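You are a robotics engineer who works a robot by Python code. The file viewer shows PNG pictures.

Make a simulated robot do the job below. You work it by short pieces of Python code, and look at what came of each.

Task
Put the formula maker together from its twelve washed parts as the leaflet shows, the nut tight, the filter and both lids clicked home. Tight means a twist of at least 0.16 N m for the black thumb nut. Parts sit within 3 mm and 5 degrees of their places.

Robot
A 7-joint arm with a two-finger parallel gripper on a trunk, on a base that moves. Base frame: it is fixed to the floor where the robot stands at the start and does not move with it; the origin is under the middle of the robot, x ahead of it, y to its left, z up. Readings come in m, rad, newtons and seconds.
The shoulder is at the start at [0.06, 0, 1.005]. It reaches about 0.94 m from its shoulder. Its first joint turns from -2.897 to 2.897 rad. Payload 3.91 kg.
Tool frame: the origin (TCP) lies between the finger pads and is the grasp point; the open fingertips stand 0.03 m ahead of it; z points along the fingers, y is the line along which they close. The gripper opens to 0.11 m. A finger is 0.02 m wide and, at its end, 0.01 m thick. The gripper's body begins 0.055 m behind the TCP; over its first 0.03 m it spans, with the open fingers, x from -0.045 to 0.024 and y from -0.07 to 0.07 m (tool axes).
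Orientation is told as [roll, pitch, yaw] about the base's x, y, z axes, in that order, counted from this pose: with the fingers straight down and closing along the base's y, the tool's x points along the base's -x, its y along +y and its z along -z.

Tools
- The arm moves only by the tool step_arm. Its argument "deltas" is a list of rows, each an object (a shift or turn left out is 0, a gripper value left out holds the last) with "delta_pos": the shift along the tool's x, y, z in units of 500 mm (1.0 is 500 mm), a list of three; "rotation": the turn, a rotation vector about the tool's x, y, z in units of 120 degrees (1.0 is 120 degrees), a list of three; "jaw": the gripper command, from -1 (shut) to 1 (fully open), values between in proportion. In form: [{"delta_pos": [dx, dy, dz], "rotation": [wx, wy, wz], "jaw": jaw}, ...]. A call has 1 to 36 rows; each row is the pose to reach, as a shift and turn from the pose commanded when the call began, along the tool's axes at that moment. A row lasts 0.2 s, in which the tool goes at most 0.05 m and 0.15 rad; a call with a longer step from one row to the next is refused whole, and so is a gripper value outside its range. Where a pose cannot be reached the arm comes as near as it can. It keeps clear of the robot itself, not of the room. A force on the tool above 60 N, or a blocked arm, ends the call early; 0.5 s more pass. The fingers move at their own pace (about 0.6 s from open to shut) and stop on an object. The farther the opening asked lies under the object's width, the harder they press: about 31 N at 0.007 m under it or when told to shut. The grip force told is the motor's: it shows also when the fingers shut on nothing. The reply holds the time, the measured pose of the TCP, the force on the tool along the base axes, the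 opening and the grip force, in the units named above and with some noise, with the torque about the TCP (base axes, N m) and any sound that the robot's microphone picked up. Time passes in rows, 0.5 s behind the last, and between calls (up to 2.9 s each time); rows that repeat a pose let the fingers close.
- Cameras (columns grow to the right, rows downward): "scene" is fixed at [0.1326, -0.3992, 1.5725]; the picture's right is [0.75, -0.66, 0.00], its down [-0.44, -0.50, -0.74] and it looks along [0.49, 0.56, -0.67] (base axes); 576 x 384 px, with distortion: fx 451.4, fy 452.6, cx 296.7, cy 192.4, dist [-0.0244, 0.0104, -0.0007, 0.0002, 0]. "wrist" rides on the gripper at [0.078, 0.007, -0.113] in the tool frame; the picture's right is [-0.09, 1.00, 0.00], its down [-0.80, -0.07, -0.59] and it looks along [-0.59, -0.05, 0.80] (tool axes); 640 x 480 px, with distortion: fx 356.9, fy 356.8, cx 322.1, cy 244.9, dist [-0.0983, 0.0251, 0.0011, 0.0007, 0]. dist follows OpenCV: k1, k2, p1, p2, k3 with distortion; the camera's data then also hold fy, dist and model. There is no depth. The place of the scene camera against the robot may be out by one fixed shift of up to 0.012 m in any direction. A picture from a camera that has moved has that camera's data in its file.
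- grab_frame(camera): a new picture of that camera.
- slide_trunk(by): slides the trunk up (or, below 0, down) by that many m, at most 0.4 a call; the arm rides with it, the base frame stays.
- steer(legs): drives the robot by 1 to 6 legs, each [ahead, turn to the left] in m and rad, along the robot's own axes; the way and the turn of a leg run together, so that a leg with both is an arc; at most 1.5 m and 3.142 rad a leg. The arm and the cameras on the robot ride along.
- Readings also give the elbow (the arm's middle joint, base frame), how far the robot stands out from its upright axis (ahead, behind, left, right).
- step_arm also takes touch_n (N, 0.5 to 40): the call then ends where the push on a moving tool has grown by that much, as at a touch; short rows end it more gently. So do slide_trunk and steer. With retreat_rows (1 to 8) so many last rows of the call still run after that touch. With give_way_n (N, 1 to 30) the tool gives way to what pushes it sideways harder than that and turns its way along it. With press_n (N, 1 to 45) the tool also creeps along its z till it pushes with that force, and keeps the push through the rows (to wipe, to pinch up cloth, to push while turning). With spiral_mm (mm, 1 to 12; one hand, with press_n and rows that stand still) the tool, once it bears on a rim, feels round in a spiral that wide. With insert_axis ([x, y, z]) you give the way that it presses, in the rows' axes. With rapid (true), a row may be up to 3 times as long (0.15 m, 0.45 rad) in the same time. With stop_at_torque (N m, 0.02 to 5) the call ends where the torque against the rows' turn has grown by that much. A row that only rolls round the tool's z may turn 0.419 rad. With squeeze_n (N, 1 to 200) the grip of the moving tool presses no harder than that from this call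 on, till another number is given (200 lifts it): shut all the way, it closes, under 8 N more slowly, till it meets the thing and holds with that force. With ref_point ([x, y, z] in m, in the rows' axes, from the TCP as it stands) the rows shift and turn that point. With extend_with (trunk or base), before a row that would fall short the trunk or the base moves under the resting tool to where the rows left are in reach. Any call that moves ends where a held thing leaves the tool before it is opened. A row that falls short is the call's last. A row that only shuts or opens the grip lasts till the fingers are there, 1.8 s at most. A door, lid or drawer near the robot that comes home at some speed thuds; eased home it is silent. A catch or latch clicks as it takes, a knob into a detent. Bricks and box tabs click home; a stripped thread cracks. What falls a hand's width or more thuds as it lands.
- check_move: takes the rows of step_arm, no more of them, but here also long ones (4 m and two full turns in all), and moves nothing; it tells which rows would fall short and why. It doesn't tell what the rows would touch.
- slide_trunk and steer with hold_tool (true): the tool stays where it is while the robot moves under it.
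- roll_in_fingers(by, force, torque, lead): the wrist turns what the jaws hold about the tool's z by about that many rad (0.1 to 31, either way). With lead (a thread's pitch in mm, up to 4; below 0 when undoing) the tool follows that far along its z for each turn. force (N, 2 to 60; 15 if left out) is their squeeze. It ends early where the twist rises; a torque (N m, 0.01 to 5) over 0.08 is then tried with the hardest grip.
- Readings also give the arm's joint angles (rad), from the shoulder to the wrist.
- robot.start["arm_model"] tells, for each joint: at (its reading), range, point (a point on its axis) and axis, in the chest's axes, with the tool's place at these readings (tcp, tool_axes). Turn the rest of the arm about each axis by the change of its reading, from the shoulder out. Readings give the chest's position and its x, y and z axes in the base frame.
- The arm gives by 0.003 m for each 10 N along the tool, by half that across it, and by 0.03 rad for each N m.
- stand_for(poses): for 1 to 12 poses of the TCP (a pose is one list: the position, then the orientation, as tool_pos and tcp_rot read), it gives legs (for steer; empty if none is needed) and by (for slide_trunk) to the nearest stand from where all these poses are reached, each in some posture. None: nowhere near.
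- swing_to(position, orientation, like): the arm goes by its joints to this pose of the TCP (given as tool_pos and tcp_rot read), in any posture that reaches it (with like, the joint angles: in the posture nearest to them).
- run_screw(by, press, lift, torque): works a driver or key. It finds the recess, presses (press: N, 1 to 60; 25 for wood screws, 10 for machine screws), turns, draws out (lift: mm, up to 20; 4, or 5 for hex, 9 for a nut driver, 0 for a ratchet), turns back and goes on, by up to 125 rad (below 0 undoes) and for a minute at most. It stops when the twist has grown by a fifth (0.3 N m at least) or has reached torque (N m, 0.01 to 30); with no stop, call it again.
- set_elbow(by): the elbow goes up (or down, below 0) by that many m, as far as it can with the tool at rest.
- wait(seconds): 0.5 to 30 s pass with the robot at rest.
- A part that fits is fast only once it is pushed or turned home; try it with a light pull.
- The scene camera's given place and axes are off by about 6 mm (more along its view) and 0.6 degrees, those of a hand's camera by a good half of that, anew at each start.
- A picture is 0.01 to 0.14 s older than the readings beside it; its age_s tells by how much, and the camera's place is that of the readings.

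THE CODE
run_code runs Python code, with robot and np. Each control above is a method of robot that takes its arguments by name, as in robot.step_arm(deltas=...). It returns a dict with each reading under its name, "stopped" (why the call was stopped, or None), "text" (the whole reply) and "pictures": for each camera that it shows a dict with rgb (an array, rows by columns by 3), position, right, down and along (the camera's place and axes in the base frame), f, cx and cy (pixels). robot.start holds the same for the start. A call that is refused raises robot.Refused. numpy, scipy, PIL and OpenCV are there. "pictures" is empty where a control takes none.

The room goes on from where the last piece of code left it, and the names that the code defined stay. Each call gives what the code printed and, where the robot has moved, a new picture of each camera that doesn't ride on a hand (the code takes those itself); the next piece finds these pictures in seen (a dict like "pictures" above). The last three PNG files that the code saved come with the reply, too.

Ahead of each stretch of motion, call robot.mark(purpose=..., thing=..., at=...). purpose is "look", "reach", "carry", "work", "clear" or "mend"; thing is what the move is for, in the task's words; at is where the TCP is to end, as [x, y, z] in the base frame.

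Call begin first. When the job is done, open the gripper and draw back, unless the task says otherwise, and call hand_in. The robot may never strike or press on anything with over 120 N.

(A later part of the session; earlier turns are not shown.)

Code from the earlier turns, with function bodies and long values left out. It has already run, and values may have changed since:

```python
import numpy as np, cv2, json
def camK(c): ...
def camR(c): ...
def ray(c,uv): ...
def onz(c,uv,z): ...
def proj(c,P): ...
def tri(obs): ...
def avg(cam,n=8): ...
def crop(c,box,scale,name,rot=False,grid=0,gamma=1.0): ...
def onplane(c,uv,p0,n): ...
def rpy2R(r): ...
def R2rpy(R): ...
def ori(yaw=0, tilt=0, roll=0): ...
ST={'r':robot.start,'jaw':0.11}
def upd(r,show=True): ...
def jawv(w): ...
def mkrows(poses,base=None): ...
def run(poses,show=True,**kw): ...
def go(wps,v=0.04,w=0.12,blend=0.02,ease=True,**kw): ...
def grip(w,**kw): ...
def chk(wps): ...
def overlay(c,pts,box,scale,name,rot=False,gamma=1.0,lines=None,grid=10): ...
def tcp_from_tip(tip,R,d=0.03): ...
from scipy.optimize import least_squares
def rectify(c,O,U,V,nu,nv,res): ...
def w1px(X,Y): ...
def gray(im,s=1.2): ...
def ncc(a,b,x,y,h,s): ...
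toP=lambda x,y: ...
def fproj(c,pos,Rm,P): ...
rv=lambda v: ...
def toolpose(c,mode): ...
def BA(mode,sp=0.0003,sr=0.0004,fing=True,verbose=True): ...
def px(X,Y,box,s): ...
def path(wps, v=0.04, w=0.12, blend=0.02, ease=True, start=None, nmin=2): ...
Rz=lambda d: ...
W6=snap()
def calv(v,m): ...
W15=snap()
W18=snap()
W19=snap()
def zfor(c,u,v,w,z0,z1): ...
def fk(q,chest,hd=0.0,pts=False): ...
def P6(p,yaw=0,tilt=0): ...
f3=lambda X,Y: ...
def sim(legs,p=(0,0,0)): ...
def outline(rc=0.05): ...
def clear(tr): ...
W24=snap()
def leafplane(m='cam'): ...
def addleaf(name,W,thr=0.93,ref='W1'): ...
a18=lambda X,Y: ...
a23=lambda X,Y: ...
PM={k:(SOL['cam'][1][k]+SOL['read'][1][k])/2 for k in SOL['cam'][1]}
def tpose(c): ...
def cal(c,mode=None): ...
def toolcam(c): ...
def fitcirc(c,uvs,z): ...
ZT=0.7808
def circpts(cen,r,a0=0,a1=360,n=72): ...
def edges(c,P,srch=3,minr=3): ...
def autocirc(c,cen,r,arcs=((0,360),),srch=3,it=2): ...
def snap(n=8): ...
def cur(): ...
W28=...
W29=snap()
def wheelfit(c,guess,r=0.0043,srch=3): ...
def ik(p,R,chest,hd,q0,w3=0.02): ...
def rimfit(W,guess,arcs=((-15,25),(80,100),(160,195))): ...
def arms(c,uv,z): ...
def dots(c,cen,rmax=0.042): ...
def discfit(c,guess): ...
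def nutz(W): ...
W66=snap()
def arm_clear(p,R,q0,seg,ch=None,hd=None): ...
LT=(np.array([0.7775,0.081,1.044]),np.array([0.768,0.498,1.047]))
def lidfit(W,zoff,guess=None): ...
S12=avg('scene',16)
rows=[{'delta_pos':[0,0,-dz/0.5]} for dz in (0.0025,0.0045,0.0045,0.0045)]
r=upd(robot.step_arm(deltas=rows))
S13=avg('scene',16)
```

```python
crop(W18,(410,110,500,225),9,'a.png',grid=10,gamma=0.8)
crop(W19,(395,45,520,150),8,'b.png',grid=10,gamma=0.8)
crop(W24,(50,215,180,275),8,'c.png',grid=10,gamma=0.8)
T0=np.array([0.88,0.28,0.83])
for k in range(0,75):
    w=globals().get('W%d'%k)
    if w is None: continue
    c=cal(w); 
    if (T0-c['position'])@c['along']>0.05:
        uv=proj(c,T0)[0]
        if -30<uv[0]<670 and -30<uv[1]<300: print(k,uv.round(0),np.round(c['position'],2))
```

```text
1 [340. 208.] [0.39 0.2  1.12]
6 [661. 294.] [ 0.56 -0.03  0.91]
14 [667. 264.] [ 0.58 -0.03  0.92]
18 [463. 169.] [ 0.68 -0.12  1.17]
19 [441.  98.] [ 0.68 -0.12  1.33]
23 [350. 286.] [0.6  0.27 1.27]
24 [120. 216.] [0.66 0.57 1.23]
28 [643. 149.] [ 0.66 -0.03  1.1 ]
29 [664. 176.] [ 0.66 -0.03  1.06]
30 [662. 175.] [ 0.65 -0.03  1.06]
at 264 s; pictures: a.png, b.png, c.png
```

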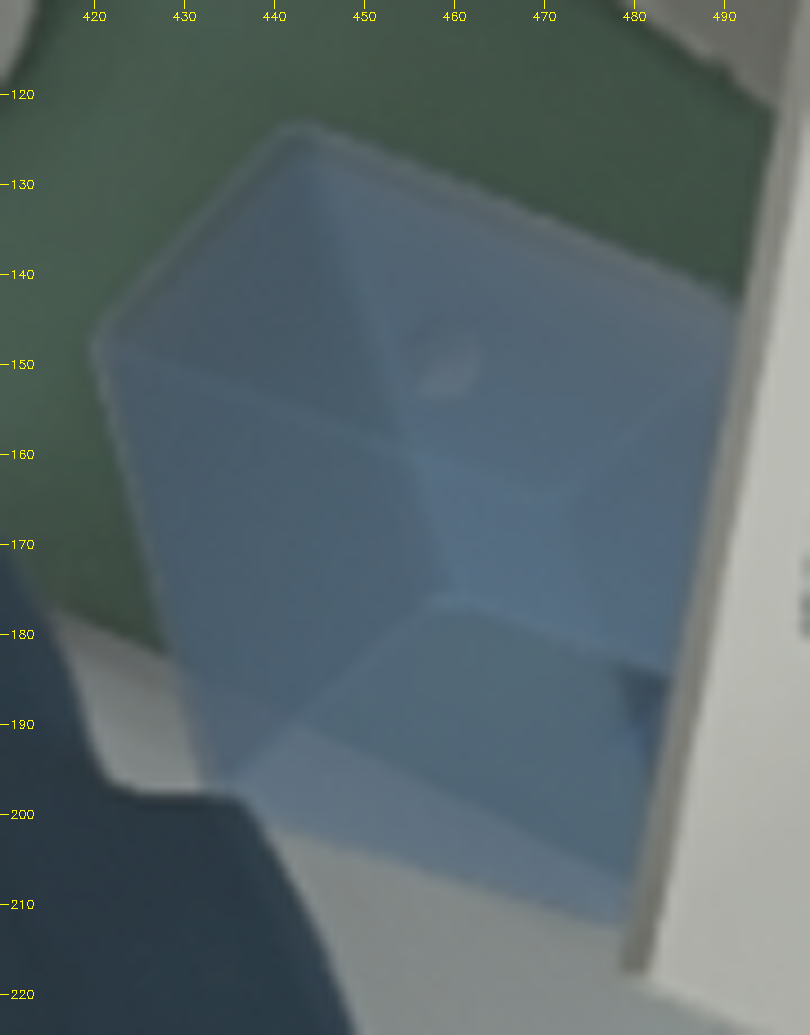

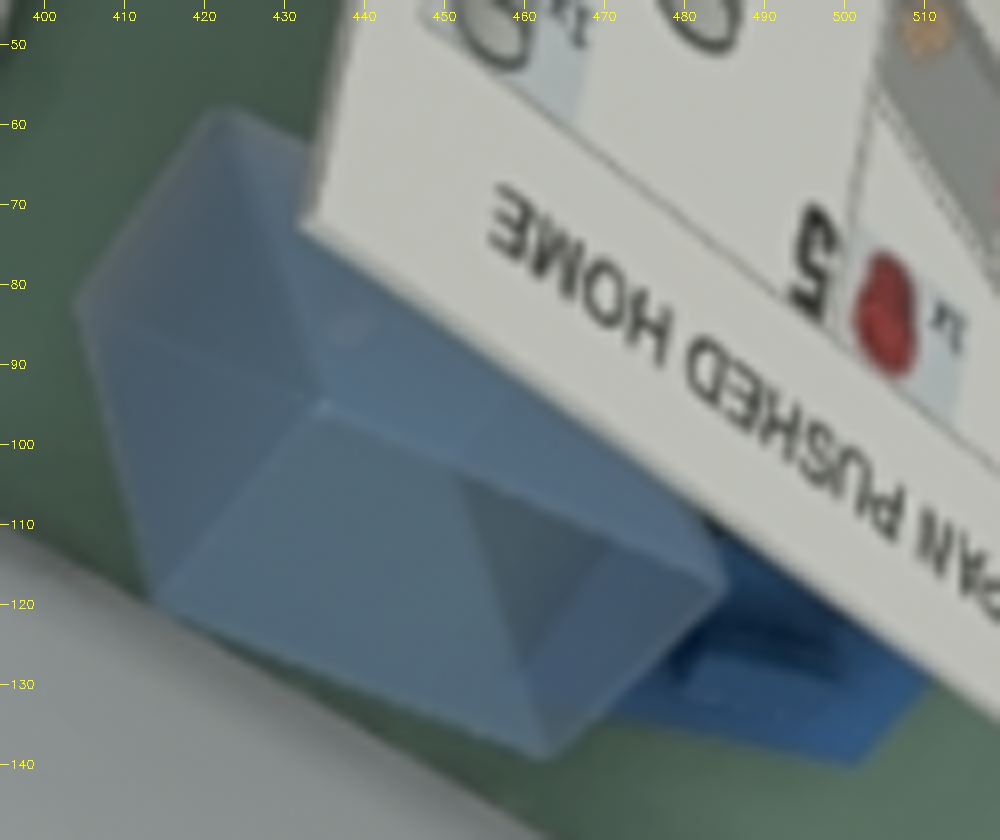

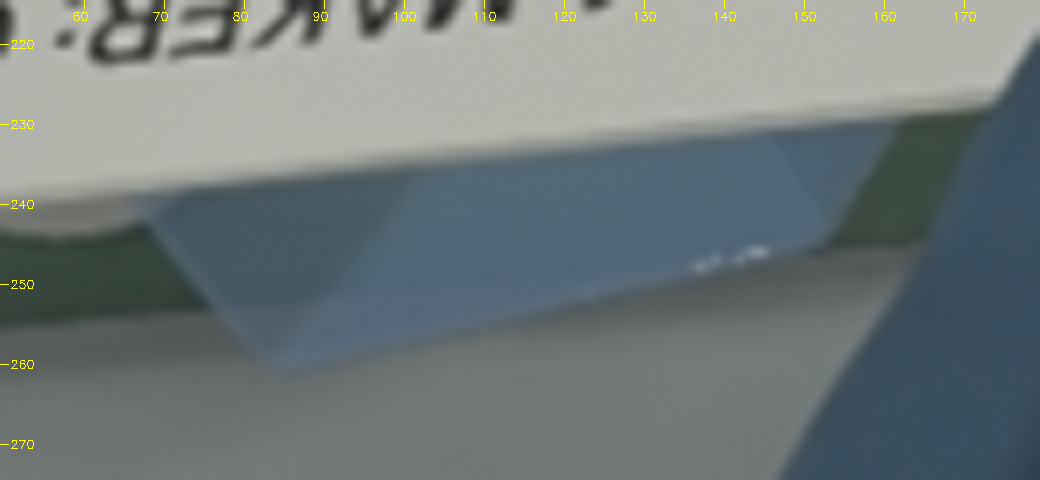

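```python
def boxc(x):  # cx,cy,yaw(long axis),L,W,H
    u=np.array([np.cos(x[2]),np.sin(x[2]),0]); v=np.array([u[1],-u[0],0]); C=np.array([x[0],x[1],0])
    return lambda a,b,h,z0=ZT: C+a*x[3]/2*u+b*x[4]/2*v+np.array([0,0,z0+h*x[5]])
def boxlines(x,z0=ZT):
    B=boxc(x); S=[(-1,-1),(-1,1),(1,1),(1,-1),(-1,-1)]
    L=[np.vstack([np.linspace(B(*S[i],h,z0),B(*S[i+1],h,z0),8) for i in range(4)]) for h in (0,1)]
    return L+[np.linspace(B(*s,0,z0),B(*s,1,z0),6) for s in S[:4]]
obs=[(W18,(441.5,122),(-1,-1,0)),(W18,(418.8,147.5),(-1,1,0)),(W18,(459,176),(-1,-1,1)),(W18,(432,200),(-1,1,1)),
     (W19,(421.5,56.5),(-1,-1,0)),(W19,(403,82),(-1,1,0)),(W19,(434.5,94),(-1,-1,1)),(W19,(412.8,120.5),(-1,1,1)),(W19,(462.5,140.3),(1,1,1)),(W19,(486.5,118),(1,-1,1)),
     (W24,(84,262.3),(-1,1,1)),(W24,(153.5,246),(1,1,1)),(W66,(505.5,44.5),(-1,1,1)),(W66,(445,25),(-1,1,0))]
CC={id(w):cal(w) for w,_,_ in obs}
def res(x): 
    B=boxc(x); return np.concatenate([proj(CC[id(w)],B(*k))[0]-np.array(uv) for w,uv,k in obs])
s=least_squares(res,[0.88,0.28,np.radians(98),0.11,0.056,0.1]); TK=s.x; print(TK,np.degrees(TK[2]),res(TK).round(1))
overlay(cal(W19),None,(395,45,520,150),8,'a.png',lines=boxlines(TK),gamma=0.8)
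S14=avg('scene',20)
crop(S14,(415,195,515,295),10,'b.png',grid=10,gamma=0.75)
crop(W6,(0,100,330,400),3,'c.png',grid=20,gamma=0.7)
```

```text
[0.8785 0.2844 1.7319 0.1081 0.0539 0.1004] 99.2318437956459 [ 1.  -0.3  0.5 -0.8  0.6 -0.4  0.5 -0.9  0.3  0.5  0.2  0.2  0.1  1.2
  0.6  0.   0.5 -0.1 -0.7  0.2 -1.3 -0.7 -0.2 -1.   0.1  0.6  1.1  1.3]
at 264 s; pictures: a.png, b.png, c.png
```

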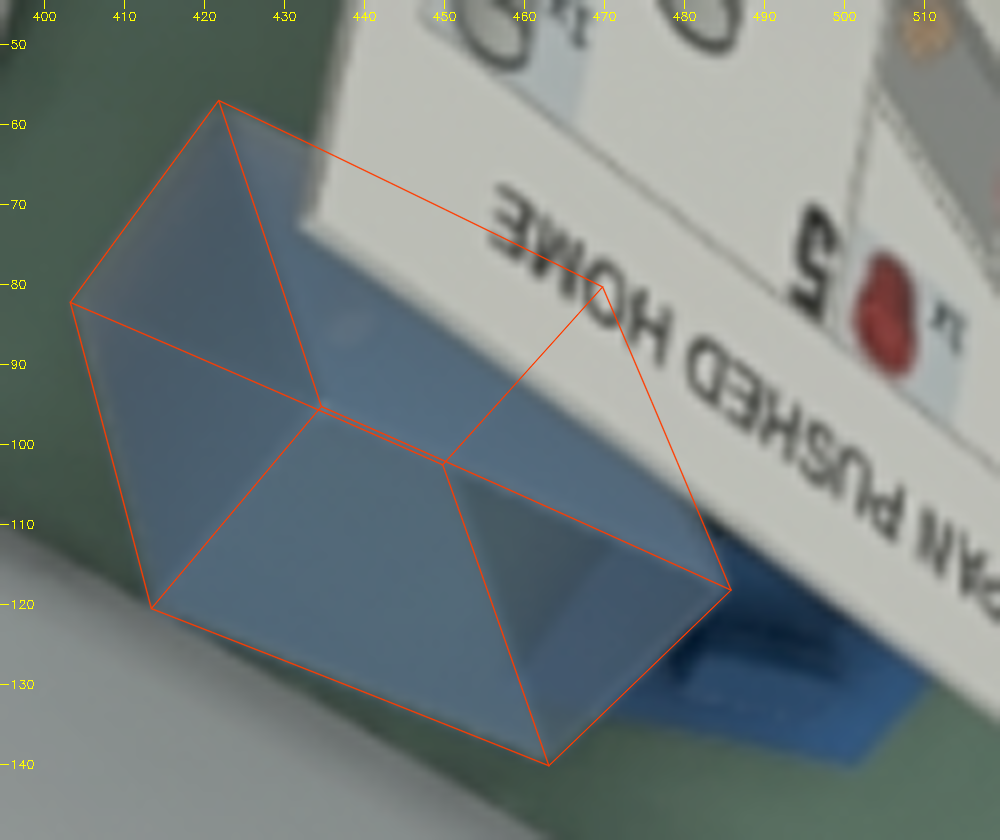

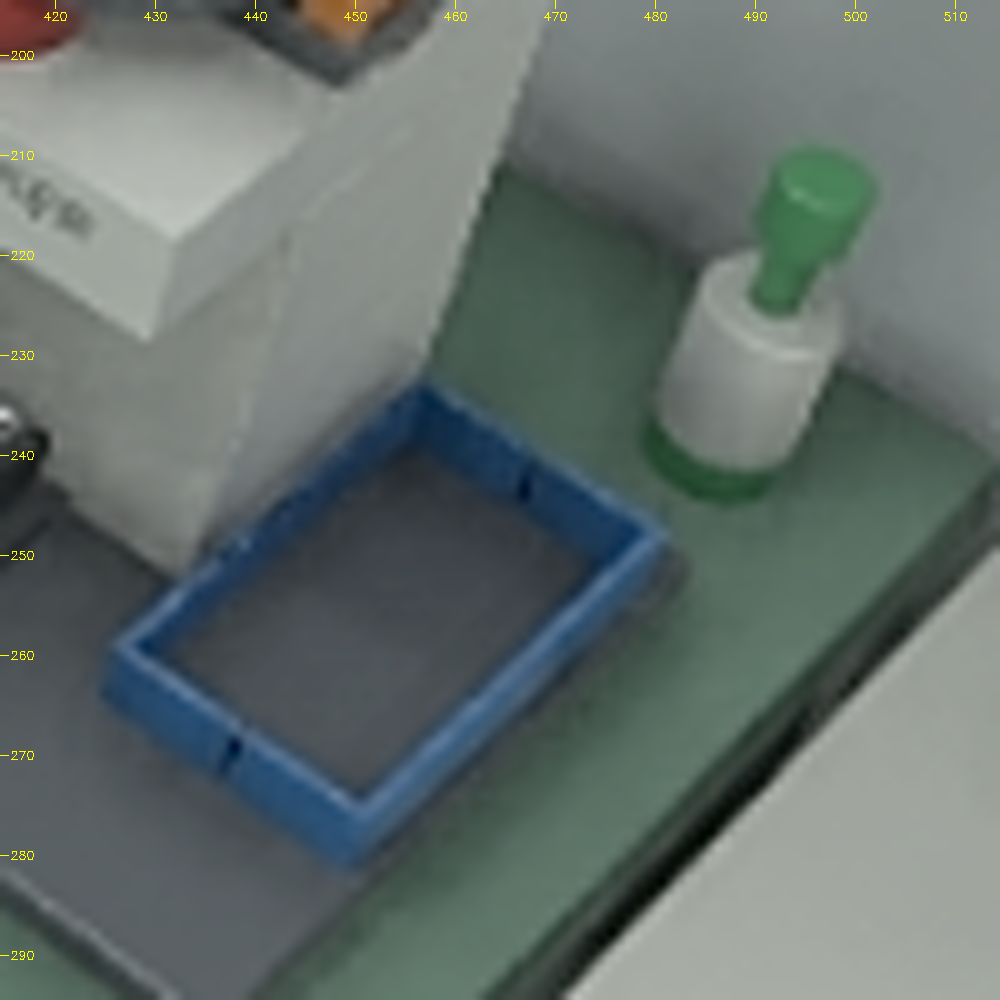

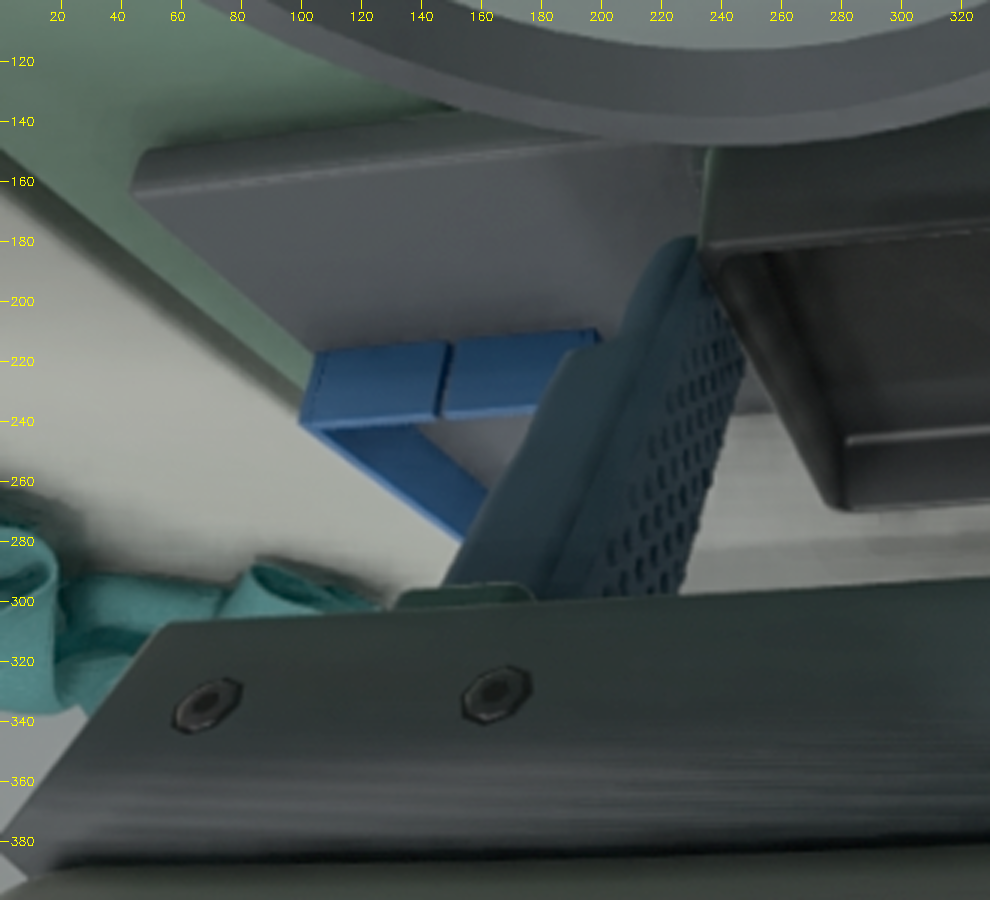

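```python
print({k:np.round(v,4) for k,v in PM.items()} if isinstance(PM,dict) else PM)
# rail end in tool frame, from the wrist picture (edge at tool x=0.024, z=-0.055)
t=toolcam(W66)
for uv in [(566,276),(54,307)]:
    o,dd=ray(t,uv); print('z plane',o+dd*(-0.055-o[2])/dd[2],' x plane',o+dd*(0.024-o[0])/dd[0])
F0=np.array([0.808,-0.14,0.81]); L0=np.array([0.80,-0.098,0.97])
for nm,P in (('frame',F0),('lug',L0)):
  for k in range(0,75):
    w=globals().get('W%d'%k)
    if w is None: continue
    c=cal(w); 
    if (P-c['position'])@c['along']>0.05:
        uv=proj(c,P)[0]
        if 0<uv[0]<640 and 0<uv[1]<290: print(nm,k,uv.round(0),np.round(c['position'],2))
```

```text
y([0.7135, 0.2415, 0.9423]), 'L11': array([0.7145, 0.1619, 0.9412]), 'L13': array([0.7117, 0.3221, 0.9422]), 'L14': array([0.6691, 0.1454, 0.8619]), 'L16': array([0.6597, 0.4203, 0.8551]), 'L19': array([0.6375, 0.2359, 0.8105]), 'L20': array([0.6472, 0.2664, 0.828 ]), 'L21': array([0.6609, 0.2003, 0.8495]), 'L23': array([0.6902, 0.2107, 0.9009]), 'L24': array([0.6626, 0.2712, 0.855 ]), 'L25': array([0.6439, 0.4277, 0.8281]), 'L26': array([0.6698, 0.1246, 0.8622]), 'L27': array([0.7427, 0.1243, 0.989 ]), 'L28': array([0.6605, 0.2218, 0.8497]), 'L29': array([0.7087, 0.1729, 0.9317]), 'L32': array([0.6875, 0.1403, 0.8935]), 'L34': array([0.7082, 0.1918, 0.9313]), 'L35': array([0.6701, 0.1095, 0.8614]), 'L36': array([0.643 , 0.354 , 0.8238]), 'L39': array([0.7066, 0.2727, 0.9313]), 'L40': array([0.7456, 0.1372, 0.9945]), 'L42': array([0.6595, 0.4316, 0.8552]), 'L43': array([0.7277, 0.1054, 0.9623]), 'L47': array([0.6884, 0.1129, 0.8943]), 'L48': array([0.7245, 0.1485, 0.9582]), 'L49': array([0.73  , 0.2077, 0.9695]), 'L52': array([0.633 , 0.1591, 0.7998]), 'L53': array([0.6702, 0.0931, 0.8615]), 'L54': array([0.6587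, 0.1589, 0.8441]), 'L55': array([0.6326, 0.3905, 0.8072]), 'L56': array([0.631 , 0.4711, 0.8071]), 'L59': array([0.649 , 0.4602, 0.8382]), 'L60': array([0.6508, 0.3796, 0.8381]), 'L61': array([0.7382, 0.14  , 0.9817]), 'L62': array([0.6523, 0.2997, 0.8381]), 'L63': array([0.6421, 0.1758, 0.8161]), 'L64': array([0.6342, 0.4241, 0.8113]), 'L65': array([0.6929, 0.1985, 0.905 ]), 'L66': array([0.7249, 0.3418, 0.9659]), 'L67': array([0.634 , 0.3103, 0.8068]), 'L68': array([0.6666, 0.2515, 0.8613]), 'L69': array([0.7152, 0.1489, 0.9419]), 'L70': array([0.6507, 0.1803, 0.8311]), 'L71': array([0.6359, 0.3434, 0.8112]), 'L72': array([0.7104, 0.2532, 0.9374]), 'L73': array([0.7389, 0.385 , 0.992 ]), 'L74': array([0.6773, 0.314 , 0.8821]), 'L75': array([0.6744, 0.2378, 0.8744]), 'L76': array([0.6626, 0.1124, 0.8493]), 'L77': array([0.6442, 0.2803, 0.8233]), 'L78': array([0.6901, 0.2791, 0.9031]), 'L79': array([0.6532, 0.2184, 0.8368]), 'L80': array([0.6376, 0.2635, 0.8112]), 'L82': array([0.6522, 0.2316, 0.8356]), 'L83': array([0.7376, 0.2265, 0.9835]), 'L84': array([0.6493, 0.4429, 0.8381]), 'L85': array([0.713 , 0.1826, 0.9393]), 'L86': array([0.6526, 0.2821, 0.8379]), 'L87': array([0.6552, 0.2027, 0.8397]), 'L88': array([0.6897, 0.1269, 0.8969]), 'L89': array([0.6877, 0.2923, 0.8994]), 'L90': array([0.6579, 0.1912, 0.8442]), 'L92': array([0.651 , 0.3622, 0.838 ]), 'L93': array([0.6772, 0.1466, 0.876 ]), 'L94': array([0.7214, 0.3272, 0.9592]), 'L96': array([0.6483, 0.1568, 0.8263]), 'L97': array([0.739 , 0.1166, 0.9823]), 'L99': array([0.716 , 0.2274, 0.946 ]), 'L102': array([0.6852, 0.2057, 0.8919]), 'L104': array([0.6419, 0.4432, 0.8252]), 'L108': array([0.6434, 0.457 , 0.8282]), 'L109': array([0.6905, 0.3034, 0.9045]), 'L110': array([0.6641, 0.2125, 0.8556]), 'L112': array([0.6865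, 0.4655, 0.9034]), 'L113': array([0.6813, 0.1083, 0.8814]), 'L115': array([0.6821, 0.4494, 0.8951]), 'L116': array([0.6467, 0.2964, 0.8282]), 'L117': array([0.7189, 0.1191, 0.9474]), 'L118': array([0.7389, 0.3554, 0.9908]), 'L119': array([0.645 , 0.3761, 0.8283]), 'L120': array([0.6704, 0.3038, 0.8697]), 'L123': array([0.6839, 0.3482, 0.8947]), 'L125': array([0.7278, 0.3543, 0.9715]), 'L127': array([0.6304, 0.1957, 0.7964]), 'L129': array([0.6831, 0.3075, 0.8919]), 'L130': array([0.683 , 0.134 , 0.8855]), 'L132': array([0.6807, 0.1825, 0.8834]), 'L133': array([0.6783, 0.168 , 0.8788]), 'L134': array([0.6727, 0.1684, 0.8688]), 'L137': array([0.6823, 0.2656, 0.889 ]), 'L138': array([0.7302, 0.115 , 0.967 ]), 'L139': array([0.6845, 0.4242, 0.8984]), 'L140': array([0.7353, 0.1285, 0.9762]), 'L141': array([0.667, 0.422, 0.868]), 'L142': array([0.7335, 0.2713, 0.9781]), 'L145': array([0.6807, 0.231 , 0.8849]), 'L146': array([0.6441, 0.3871, 0.8269]), 'L147': array([0.683 , 0.4098, 0.8945]), 'L148': array([0.6807, 0.2491, 0.8856]), 'plateFR': array([ 0.6961, -0.1759,  0.7926]), 'plateFL': array([0.6917, 0.0347, 0.7928]), 'headFRt': array([ 0.7308, -0.1047,  0.9456]), 'headFRb': array([ 0.7321, -0.106 ,  0.9158]), 'headFLb': array([0.7289, 0.0343, 0.9157]), 'bodyFRb': array([ 0.7856, -0.1031,  0.7978]), 'blueFLt': array([ 0.7476, -0.1089,  0.8128]), 'blueFRt': array([ 0.7487, -0.1719,  0.8113]), 'blueBRt': array([ 0.8688, -0.1712,  0.8112]), 'hole': array([ 0.7616, -0.0351,  0.9449]), 'grFR': array([0.5335, 0.0488, 0.8038]), 'grFL': array([0.5275, 0.1004, 0.8039]), 'grBR': array([0.6114, 0.0588, 0.8045]), 'grBL': array([0.6062, 0.1094, 0.8037]), 'grlegR': array([0.533 , 0.0502, 0.7807]), 'grlegL': array([0.527 , 0.0989, 0.7808]), 'lfc': array([0.6228, 0.4871, 0.7916]), 'lfm': array([0.6241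, 0.4384, 0.7952]), 'hub': array([0.5576, 0.2876, 0.7945]), 'Ld0': array([0.5252, 0.2653, 0.7836]), 'Ld1': array([0.5218, 0.2723, 0.7834]), 'Ld2': array([0.5192, 0.2796, 0.7835]), 'Ld3': array([0.5182, 0.2869, 0.7838]), 'Ld4': array([0.519 , 0.295 , 0.7837]), 'Ld5': array([0.5214, 0.3027, 0.7834]), 'Ld6': array([0.5251, 0.3097, 0.7833]), 'Ld7': array([0.5299, 0.3156, 0.7835]), 'Ld8': array([0.5358, 0.3204, 0.7835]), 'Ld9': array([0.544 , 0.2761, 0.7837]), 'Ld10': array([0.5404, 0.2833, 0.7837]), 'Llid': array([0.6502, 0.1373, 0.8289]), 'lfBR': array([0.6299, 0.0853, 0.792 ]), 'headFLt': array([0.7287, 0.0345, 0.945 ]), 'sptop': array([ 0.799 , -0.035 ,  1.0149]), 'nF': array([ 0.7929, -0.095 ,  0.9682]), 'nB': array([ 0.8102, -0.0945,  0.9686]), 'deckFL': array([0.7865, 0.0329, 0.9566]), 'deckBL': array([0.8584, 0.0376, 0.9511]), 'star': array([0.5447, 0.4167, 0.7961]), 'wheel': array([ 0.5611, -0.157 ,  0.7923]), 'nut': array([0.5796, 0.5386, 0.7959]), 'tlidBL': array([0.8948, 0.5078, 0.7916]), 'tabBL': array([0.9615, 0.5902, 0.7797]), 'leafTL': array([0.768 , 0.4977, 1.0471]), 'leafTR': array([0.7774, 0.0808, 1.0436])}
z plane [ 0.0214  0.0567 -0.055 ]  x plane [ 0.024   0.0543 -0.0577]
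z plane [ 0.0216 -0.0566 -0.055 ]  x plane [ 0.024  -0.0536 -0.0574]
frame 1 [ 51. 173.] [0.39 0.2  1.12]
frame 6 [184. 272.] [ 0.56 -0.03  0.91]
frame 9 [172. 281.] [ 0.59 -0.03  0.9 ]
frame 10 [174. 282.] [ 0.59 -0.03  0.9 ]
frame 14 [179. 241.] [ 0.58 -0.03  0.92]
frame 15 [172. 243.] [ 0.59 -0.03  0.91]
frame 16 [174. 259.] [ 0.58 -0.03  0.9 ]
frame 17 [172. 258.] [ 0.59 -0.03  0.9 ]
frame 23 [ 76. 257.] [0.6  0.27 1.27]
frame 28 [197. 100.] [ 0.66 -0.03  1.1 ]
frame 29 [188. 126.] [ 0.66 -0.03  1.06]
frame 30 [189. 126.] [ 0.65 -0.03  1.06]
frame 62 [436.  77.] [ 0.87 -0.04  1.15]
frame 63 [435.  60.] [ 0.87 -0.05  1.15]
frame 64 [346. 188.] [0.82 0.04 1.15]
frame 65 [339. 140.] [0.82 0.04 1.28]
frame 66 [ 59. 248.] [0.84 0.18 1.07]
frame 70 [256. 153.] [0.75 0.02 1.19]
frame 71 [251. 159.] [0.75 0.02 1.17]
frame 72 [250. 158.] [0.75 0.02 1.17]
frame 73 [250. 158.] [0.75 0.02 1.17]
frame 74 [251. 159.] [0.75 0.02 1.17]
lug 1 [ 45. 277.] [0.39 0.2  1.12]
lug 18 [224.  42.] [ 0.68 -0.12  1.17]
lug 28 [206. 231.] [ 0.66 -0.03  1.1 ]
lug 30 [196. 287.] [ 0.65 -0.03  1.06]
lug 34 [307.  14.] [ 0.79 -0.11  1.21]
lug 35 [310.  12.] [ 0.79 -0.11  1.19]
lug 36 [308.  18.] [ 0.79 -0.11  1.17]
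lug 37 [303.  21.] [ 0.79 -0.11  1.15]
lug 41 [303.  19.] [ 0.79 -0.11  1.16]
lug 42 [300.  28.] [ 0.79 -0.11  1.1 ]
lug 46 [303.  26.] [ 0.79 -0.11  1.17]
lug 47 [307.  18.] [ 0.79 -0.11  1.16]
lug 48 [302.  27.] [ 0.79 -0.11  1.12]
lug 52 [311.   6.] [ 0.79 -0.1   1.17]
lug 53 [305.  16.] [ 0.79 -0.11  1.16]
lug 54 [302.  17.] [ 0.79 -0.11  1.13]
lug 55 [302.  17.] [ 0.79 -0.11  1.13]
lug 59 [300.  21.] [ 0.79 -0.11  1.16]
lug 60 [306.  15.] [ 0.79 -0.11  1.16]
lug 61 [306.  17.] [ 0.79 -0.11  1.15]
lug 62 [436. 153.] [ 0.87 -0.04  1.15]
lug 63 [438. 138.] [ 0.87 -0.05  1.15]
lug 64 [339. 252.] [0.82 0.04 1.15]
lug 65 [331. 161.] [0.82 0.04 1.28]
lug 70 [252. 193.] [0.75 0.02 1.19]
lug 71 [245. 206.] [0.75 0.02 1.17]
lug 72 [244. 206.] [0.75 0.02 1.17]
lug 73 [244. 206.] [0.75 0.02 1.17]
lug 74 [244. 206.] [0.75 0.02 1.17]
at 264 s; pictures: none, as the robot has not moved
```

```python
crop(W28,(130,20,270,170),7,'a.png',grid=10,gamma=0.7)
crop(W29,(110,30,260,200),6,'b.png',grid=10,gamma=0.7)
crop(W15,(60,150,260,290),6,'c.png',grid=10,gamma=0.7)
```

```text
at 264 s; pictures: a.png, b.png, c.png
```

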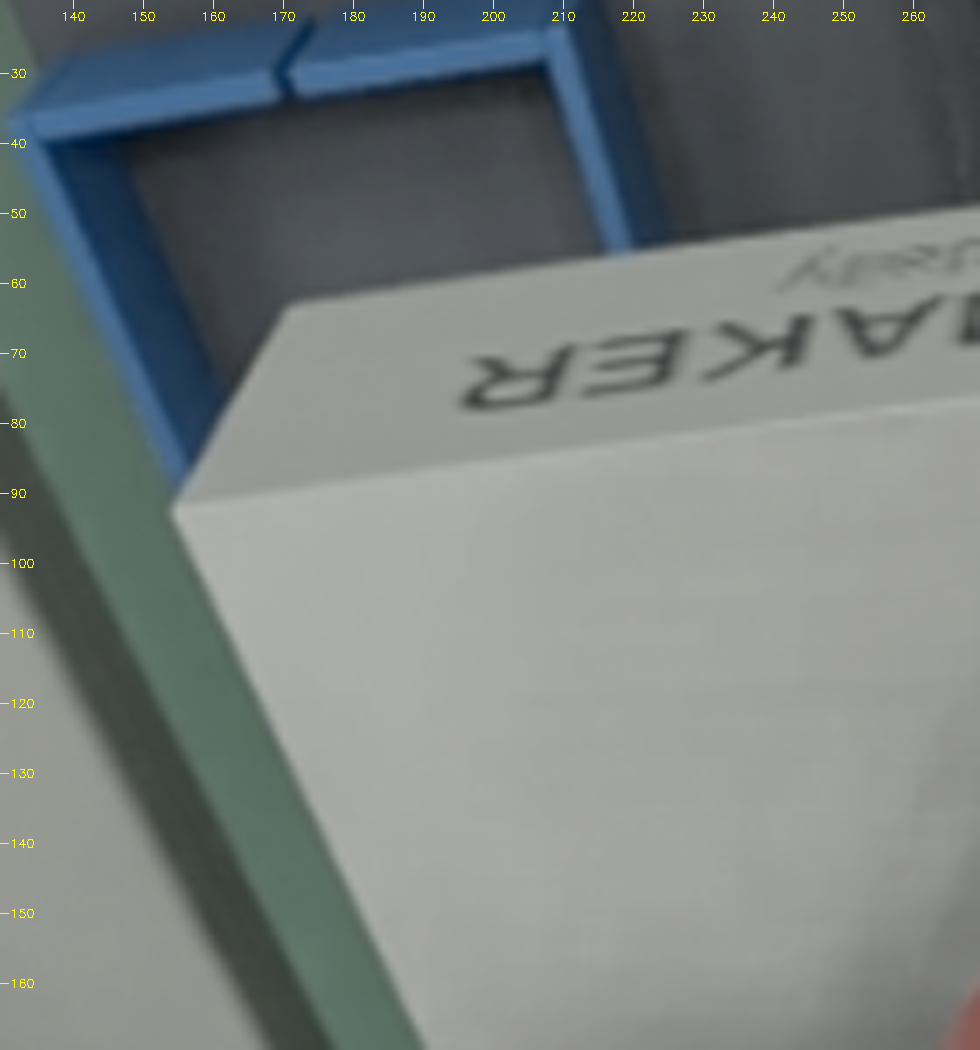

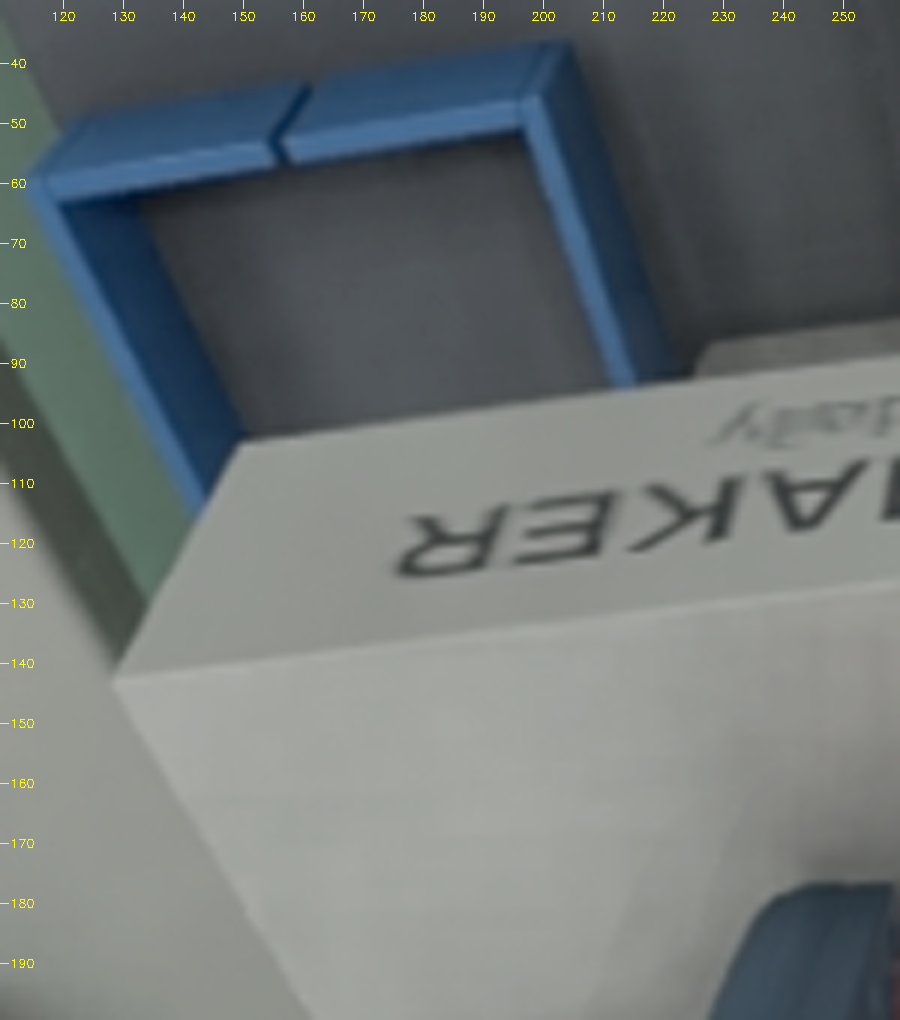

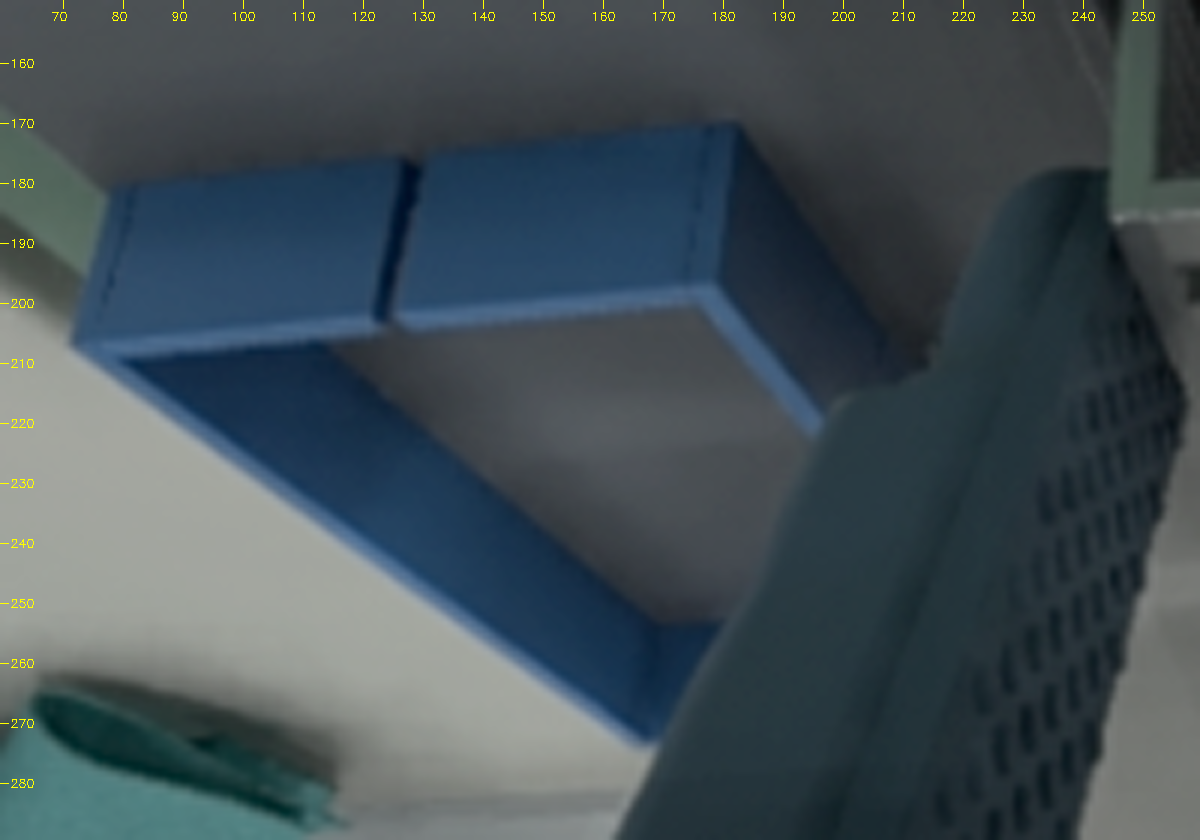

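```python
# frame model: a=+1 back, b=+1 right(-y); h=1 top; inner flag
def frc(x):
    u=np.array([np.cos(x[2]),np.sin(x[2]),0]); v=np.array([u[1],-u[0],0]); C=np.array([x[0],x[1],0])
    return lambda a,b,h,i: C+a*(x[3]/2-i*x[7])*u+b*(x[4]/2-i*x[7])*v+np.array([0,0,x[6] if h else x[5]])
obsF=[(W15,(71.3,206.5),(-1,1,1,0)),(W15,(179,196.8),(-1,-1,1,0)),(W15,(182.3,169.8),(-1,-1,0,0)),(W15,(77.5,181),(-1,1,0,0)),(W15,(79.5,209.5),(-1,1,1,1)),(W15,(175.8,200),(-1,-1,1,1)),(W15,(166.5,274),(1,1,1,0)),(W15,(168.5,253.3),(1,1,0,1)),
      (W29,(113.5,59.5),(-1,1,1,0)),(W29,(199.3,44.8),(-1,-1,1,0)),(W29,(196.5,50.8),(-1,-1,1,1)),(W29,(119.5,63.5),(-1,1,1,1)),(W29,(204.5,36.3),(-1,-1,0,0)),
      (W28,(130.5,36.5),(-1,1,1,0)),(W28,(210,23),(-1,-1,1,0)),(W28,(207.5,28),(-1,-1,1,1)),(W28,(136,40),(-1,1,1,1)),
      (S14,(425.5,259),(-1,-1,1,0)),(S14,(450.3,276.8),(-1,1,1,0)),(S14,(481.5,248),(1,1,1,0)),(S14,(456.5,232.3),(1,-1,1,0)),(S14,(449,282),(-1,1,0,0))]
CC={id(w):cal(w) for w,_,_ in obsF}
def resF(x):
    B=frc(x); return np.concatenate([proj(CC[id(w)],B(*k))[0]-np.array(uv) for w,uv,k in obsF]+[[(np.degrees(x[2])-1.05)*3]])
s=least_squares(resF,[0.808,-0.14,np.radians(1),0.12,0.063,0.793,0.812,0.003]); FR=s.x; print(FR,np.degrees(FR[2])); print(resF(FR).round(1))
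u=np.array([np.cos(TK[2]),np.sin(TK[2]),0]); v=np.array([u[1],-u[0],0])
G=np.r_[TK[:2],0]-v*(0.027-0.0015); print('grasp xy',G)
yawp=np.degrees(TK[2])-180; RT=ori(yawp)
uf=np.array([np.cos(FR[2]),np.sin(FR[2]),0]); vf=np.array([uf[1],-uf[0],0]); GP=np.r_[FR[:2],0]+vf*0.0255; print('place xy',GP)
RP=ori(np.degrees(FR[2]))
chk([(np.r_[0.87,0.28,1.10],RT),(np.r_[G[:2],0.888],RT),(np.r_[0.87,0.28,1.175],RT),(np.r_[0.83,0.0,1.175],ori(-30)),(np.r_[GP[:2],1.175],RP),(np.r_[GP[:2],0.90],RP)])
q=np.array(ST['r']['joint angles'])
print(arm_clear(np.r_[G[:2],0.888],RT,q,LT))
```

```text
[ 0.8062 -0.1399  0.0183  0.1173  0.0635  0.7949  0.8118  0.0032] 1.051102010762903
[-0.   0.1 -0.  -0.3  0.4  0.3  0.8 -0.2  0.6 -0.7  0.   0.  -0.8 -0.1
  1.3  0.4 -0.5  0.5  0.4  1.3  0.3  0.6 -0.1  0.2  0.2 -0.  -1.2 -0.8
 -0.6 -0.3 -0.8 -0.3 -0.9 -0.7 -0.   0.3  0.2  0.1 -0.9 -0.  -0.5  0.1
 -0.3 -0.2  0. ]
grasp xy [0.8534 0.2803 0.    ]
place xy [ 0.8067 -0.1653  0.    ]
every row is in reach
(array([-0.12,  1.02, -0.01,  1.39,  0.01,  0.73,  1.48]), np.float64(0.0), np.float64(0.092), array([0.592, 0.255, 1.328]), array([0.853, 0.28 , 1.093]))
at 264 s; pictures: scene
```

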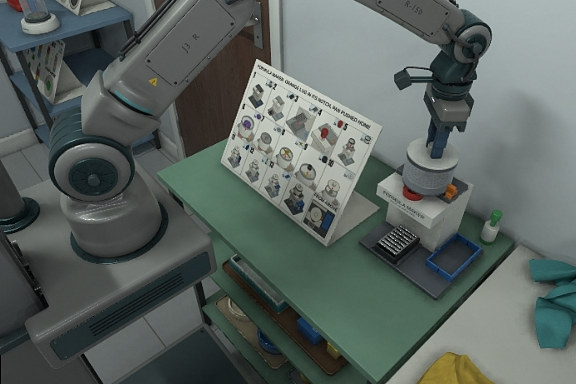

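```python
p,R=cur()
robot.mark(purpose='clear',thing='round lid',at=[float(p[0]),float(p[1]),1.10])
rows=[{'delta_pos':[0,0,0.002/0.5]},{'delta_pos':[0,0,0.002/0.5],'jaw':jawv(0.036)},{'delta_pos':[0,0,0.002/0.5]},{'delta_pos':[0,0,-0.008/0.5]},{'delta_pos':[0,0,-0.028/0.5]}]
r=upd(robot.step_arm(deltas=rows)); ST['jaw']=0.036
robot.mark(purpose='reach',thing='tank',at=[float(G[0]),float(G[1]),0.888])
r=go([(np.array([0.803,-0.025,1.105]),R,None),(np.array([0.864,0.275,1.10]),RT,None),(np.array([0.858,0.280,0.945]),RT,None)],v=0.04,w=0.14,blend=0.04)
W75=snap(); print(cur()[0]); c=cal(W75)
overlay(c,None,(160,0,520,300),3,'a.png',lines=boxlines(TK),gamma=0.8,grid=20)
crop(c,(160,0,520,300),3,'b.png',gamma=0.8,grid=20)
```

```text
t 265.4 pos [0.8014, -0.0337, 1.0926] rpy [  0.1   0.2 -39. ] F [0.4, -1.1, 0.2] T [-0.03, 0.0, 0.01] open 0.0361 grip 0.1 stop: None
    joint angles: [0.344, 0.716, -0.12, 1.335, 0.091, 1.101, 0.194]
    joints allow a turn about the tool's z of: [3.316, -3.84]
t 268.7 pos [0.862, 0.2784, 0.944] rpy [ -0.2   0.1 -80.6] F [-0.8, 0.3, -0.6] T [0.03, -0.01, 0.01] open 0.0361 grip 0.0 stop: None
    joint angles: [-0.239, 0.953, -0.215, 1.36, 0.234, 0.855, 1.353]
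    joints allow a turn about the tool's z of: [2.094, -5.061]
cam-read offset mm [ 0.2206 -0.1699  0.4474]
[0.8621 0.2783 0.9442]
at 269 s; pictures: scene, a.png, b.png
```

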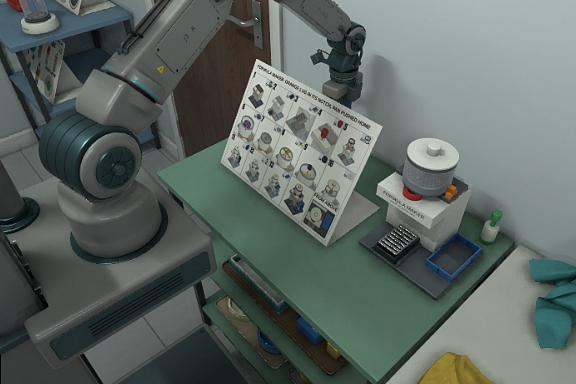

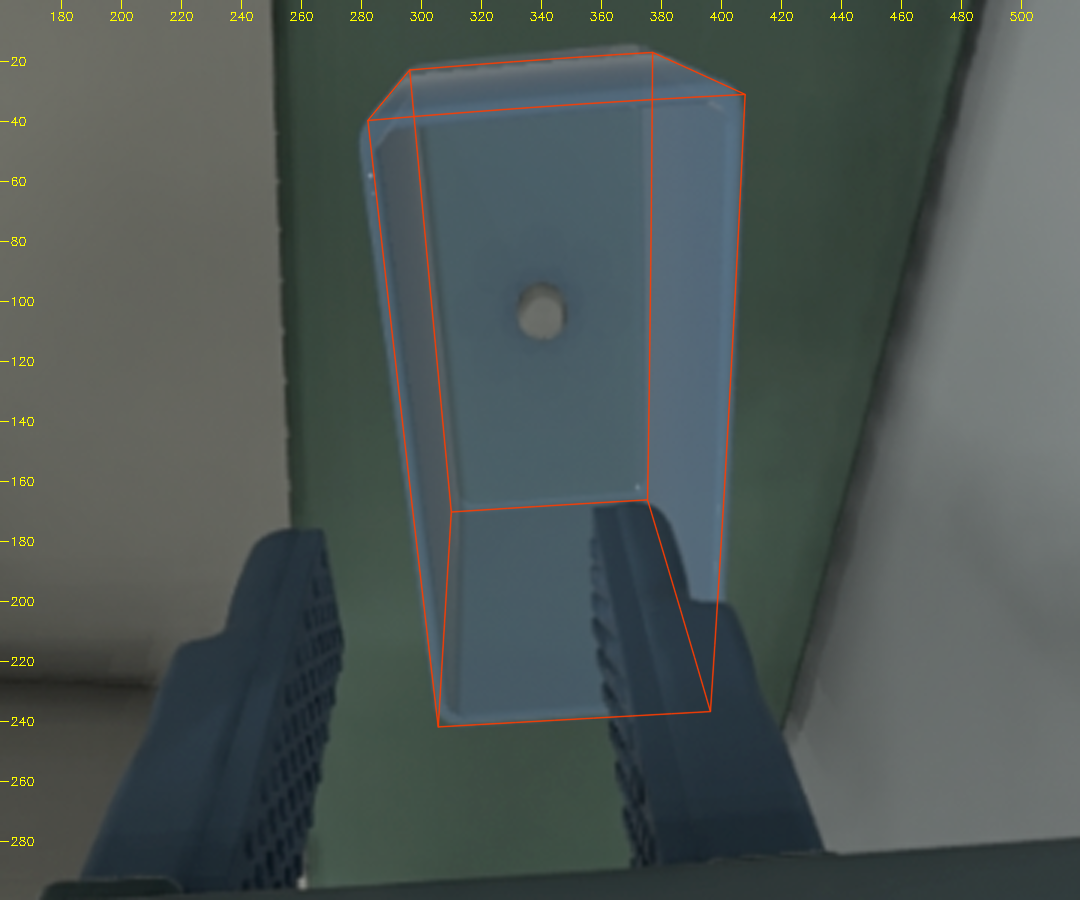

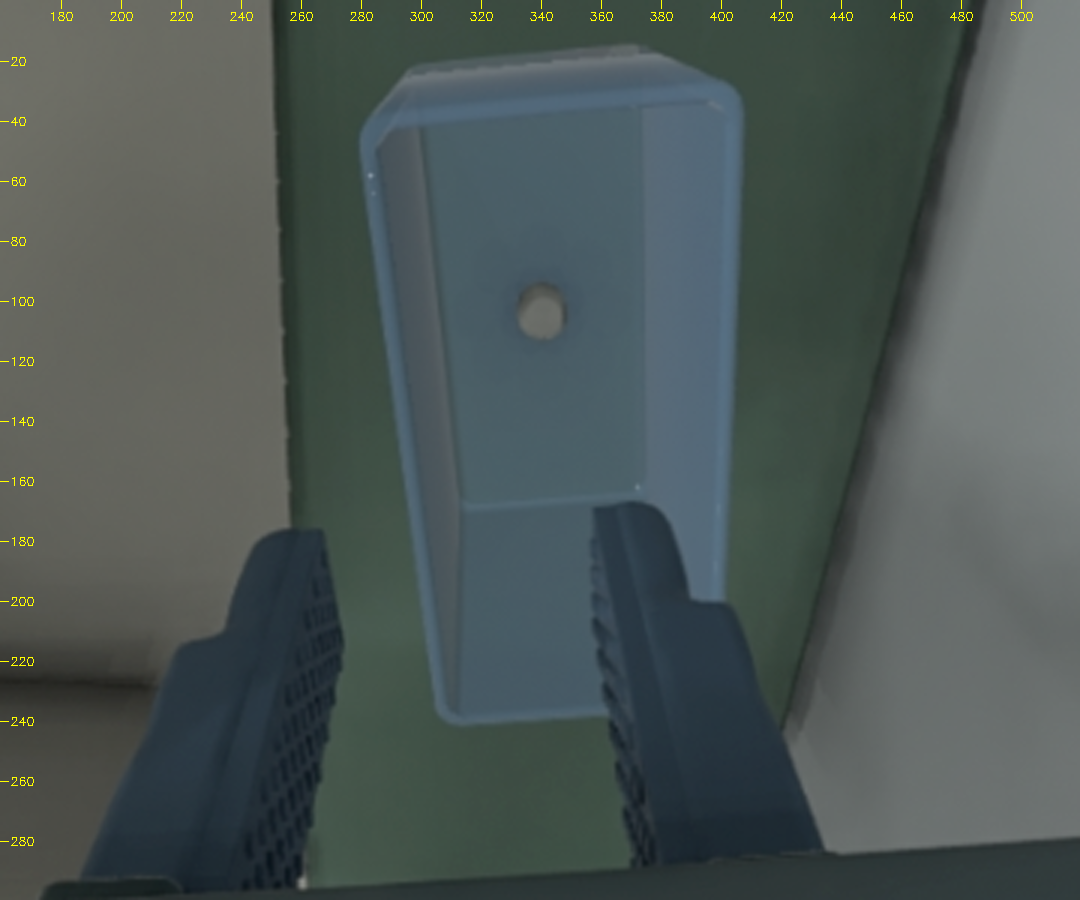

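```python
def rimfit(c,x0,z,sides,srch=4,it=2,fix=None):
    # sides: list of (kind, sign, t0, t1); kind 'L' = long wall (b=sign), 'S' = short wall (a=sign)
    x=np.array(x0[:5],float)
    for k in range(it):
        B=boxc(np.r_[x,0]); D=[]
        for kind,sg,t0,t1 in sides:
            P=np.array([B(t,sg,0,z) if kind=='L' else B(sg,t,0,z) for t in np.linspace(t0,t1,25)])
            E=edges(c,P,srch if k==0 else 2,minr=1.5); D.append(np.array([onz(c,e,z) for e in E]))
        def f(y):
            u=np.array([np.cos(y[2]),np.sin(y[2])]); v=np.array([u[1],-u[0]])
            o=[((Q[:,:2]-y[:2])@(v if kind=='L' else u))*sg-(y[4] if kind=='L' else y[3])/2 for (kind,sg,_,_),Q in zip(sides,D) if len(Q)]
            if fix is not None: o.append((y[3:5]-np.array(fix))*30)
            return np.concatenate(o)*1000
        s=least_squares(f,x,loss='soft_l1',f_scale=0.2); x=s.x
    return x,np.std(s.fun),[len(Q) for Q in D]
c=cal(W75)
for z in (0.879,0.881,0.883):
    x,sd,n=rimfit(c,TK,z,[('L',-1,-0.85,0.85),('L',1,-0.4,0.85),('S',-1,-0.7,0.1)],fix=None,srch=3); print(z,x,np.degrees(x[2]),sd,n)
print('near edge',[onz(c,uv,0.881) for uv in [(310,36),(345,32.5),(385,29.5)]])
for z in (0.79,0.795,0.80): print('peg',autocirc(c,onz(c,(340,104.5),z),0.0055,arcs=((180,380),),srch=3)[:3])
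print(tri([(c,(340,104.5)),(cal(W18),(458.5,150.5))]))
crop(c,(270,5,420,125),8,'a.png',gamma=0.8,grid=10)
```

```text
0.879 [0.8873 0.2358 1.7473 0.012  0.0562] 100.1122344193205 0.07011492779758872 [25, 25, 25]
0.881 [ 0.8944  0.1959  1.7477 -0.072   0.0556] 100.13382425757901 0.07771458316639326 [23, 23, 25]
0.883 [ 0.9196  0.0995  1.7482 -0.2735  0.0709] 100.16542813788975 0.6262664879465297 [2, 0, 25]
near edge [array([0.8552, 0.3358, 0.881 ]), array([0.8699, 0.3386, 0.881 ]), array([0.8867, 0.3415, 0.881 ])]
peg (array([0.8783, 0.2836, 0.79  ]), np.float64(0.005123490380911606), np.float64(0.00019789166022894967))
peg (array([0.878 , 0.2849, 0.795 ]), np.float64(0.005021038407821936), np.float64(0.00019567908546865695))
peg (array([0.8776, 0.2862, 0.8   ]), np.float64(0.004911462875287474), np.float64(0.00019758908807213348))
(array([0.8791, 0.2842, 0.7909]), [0.9, 0.9])
at 269 s; pictures: a.png
```

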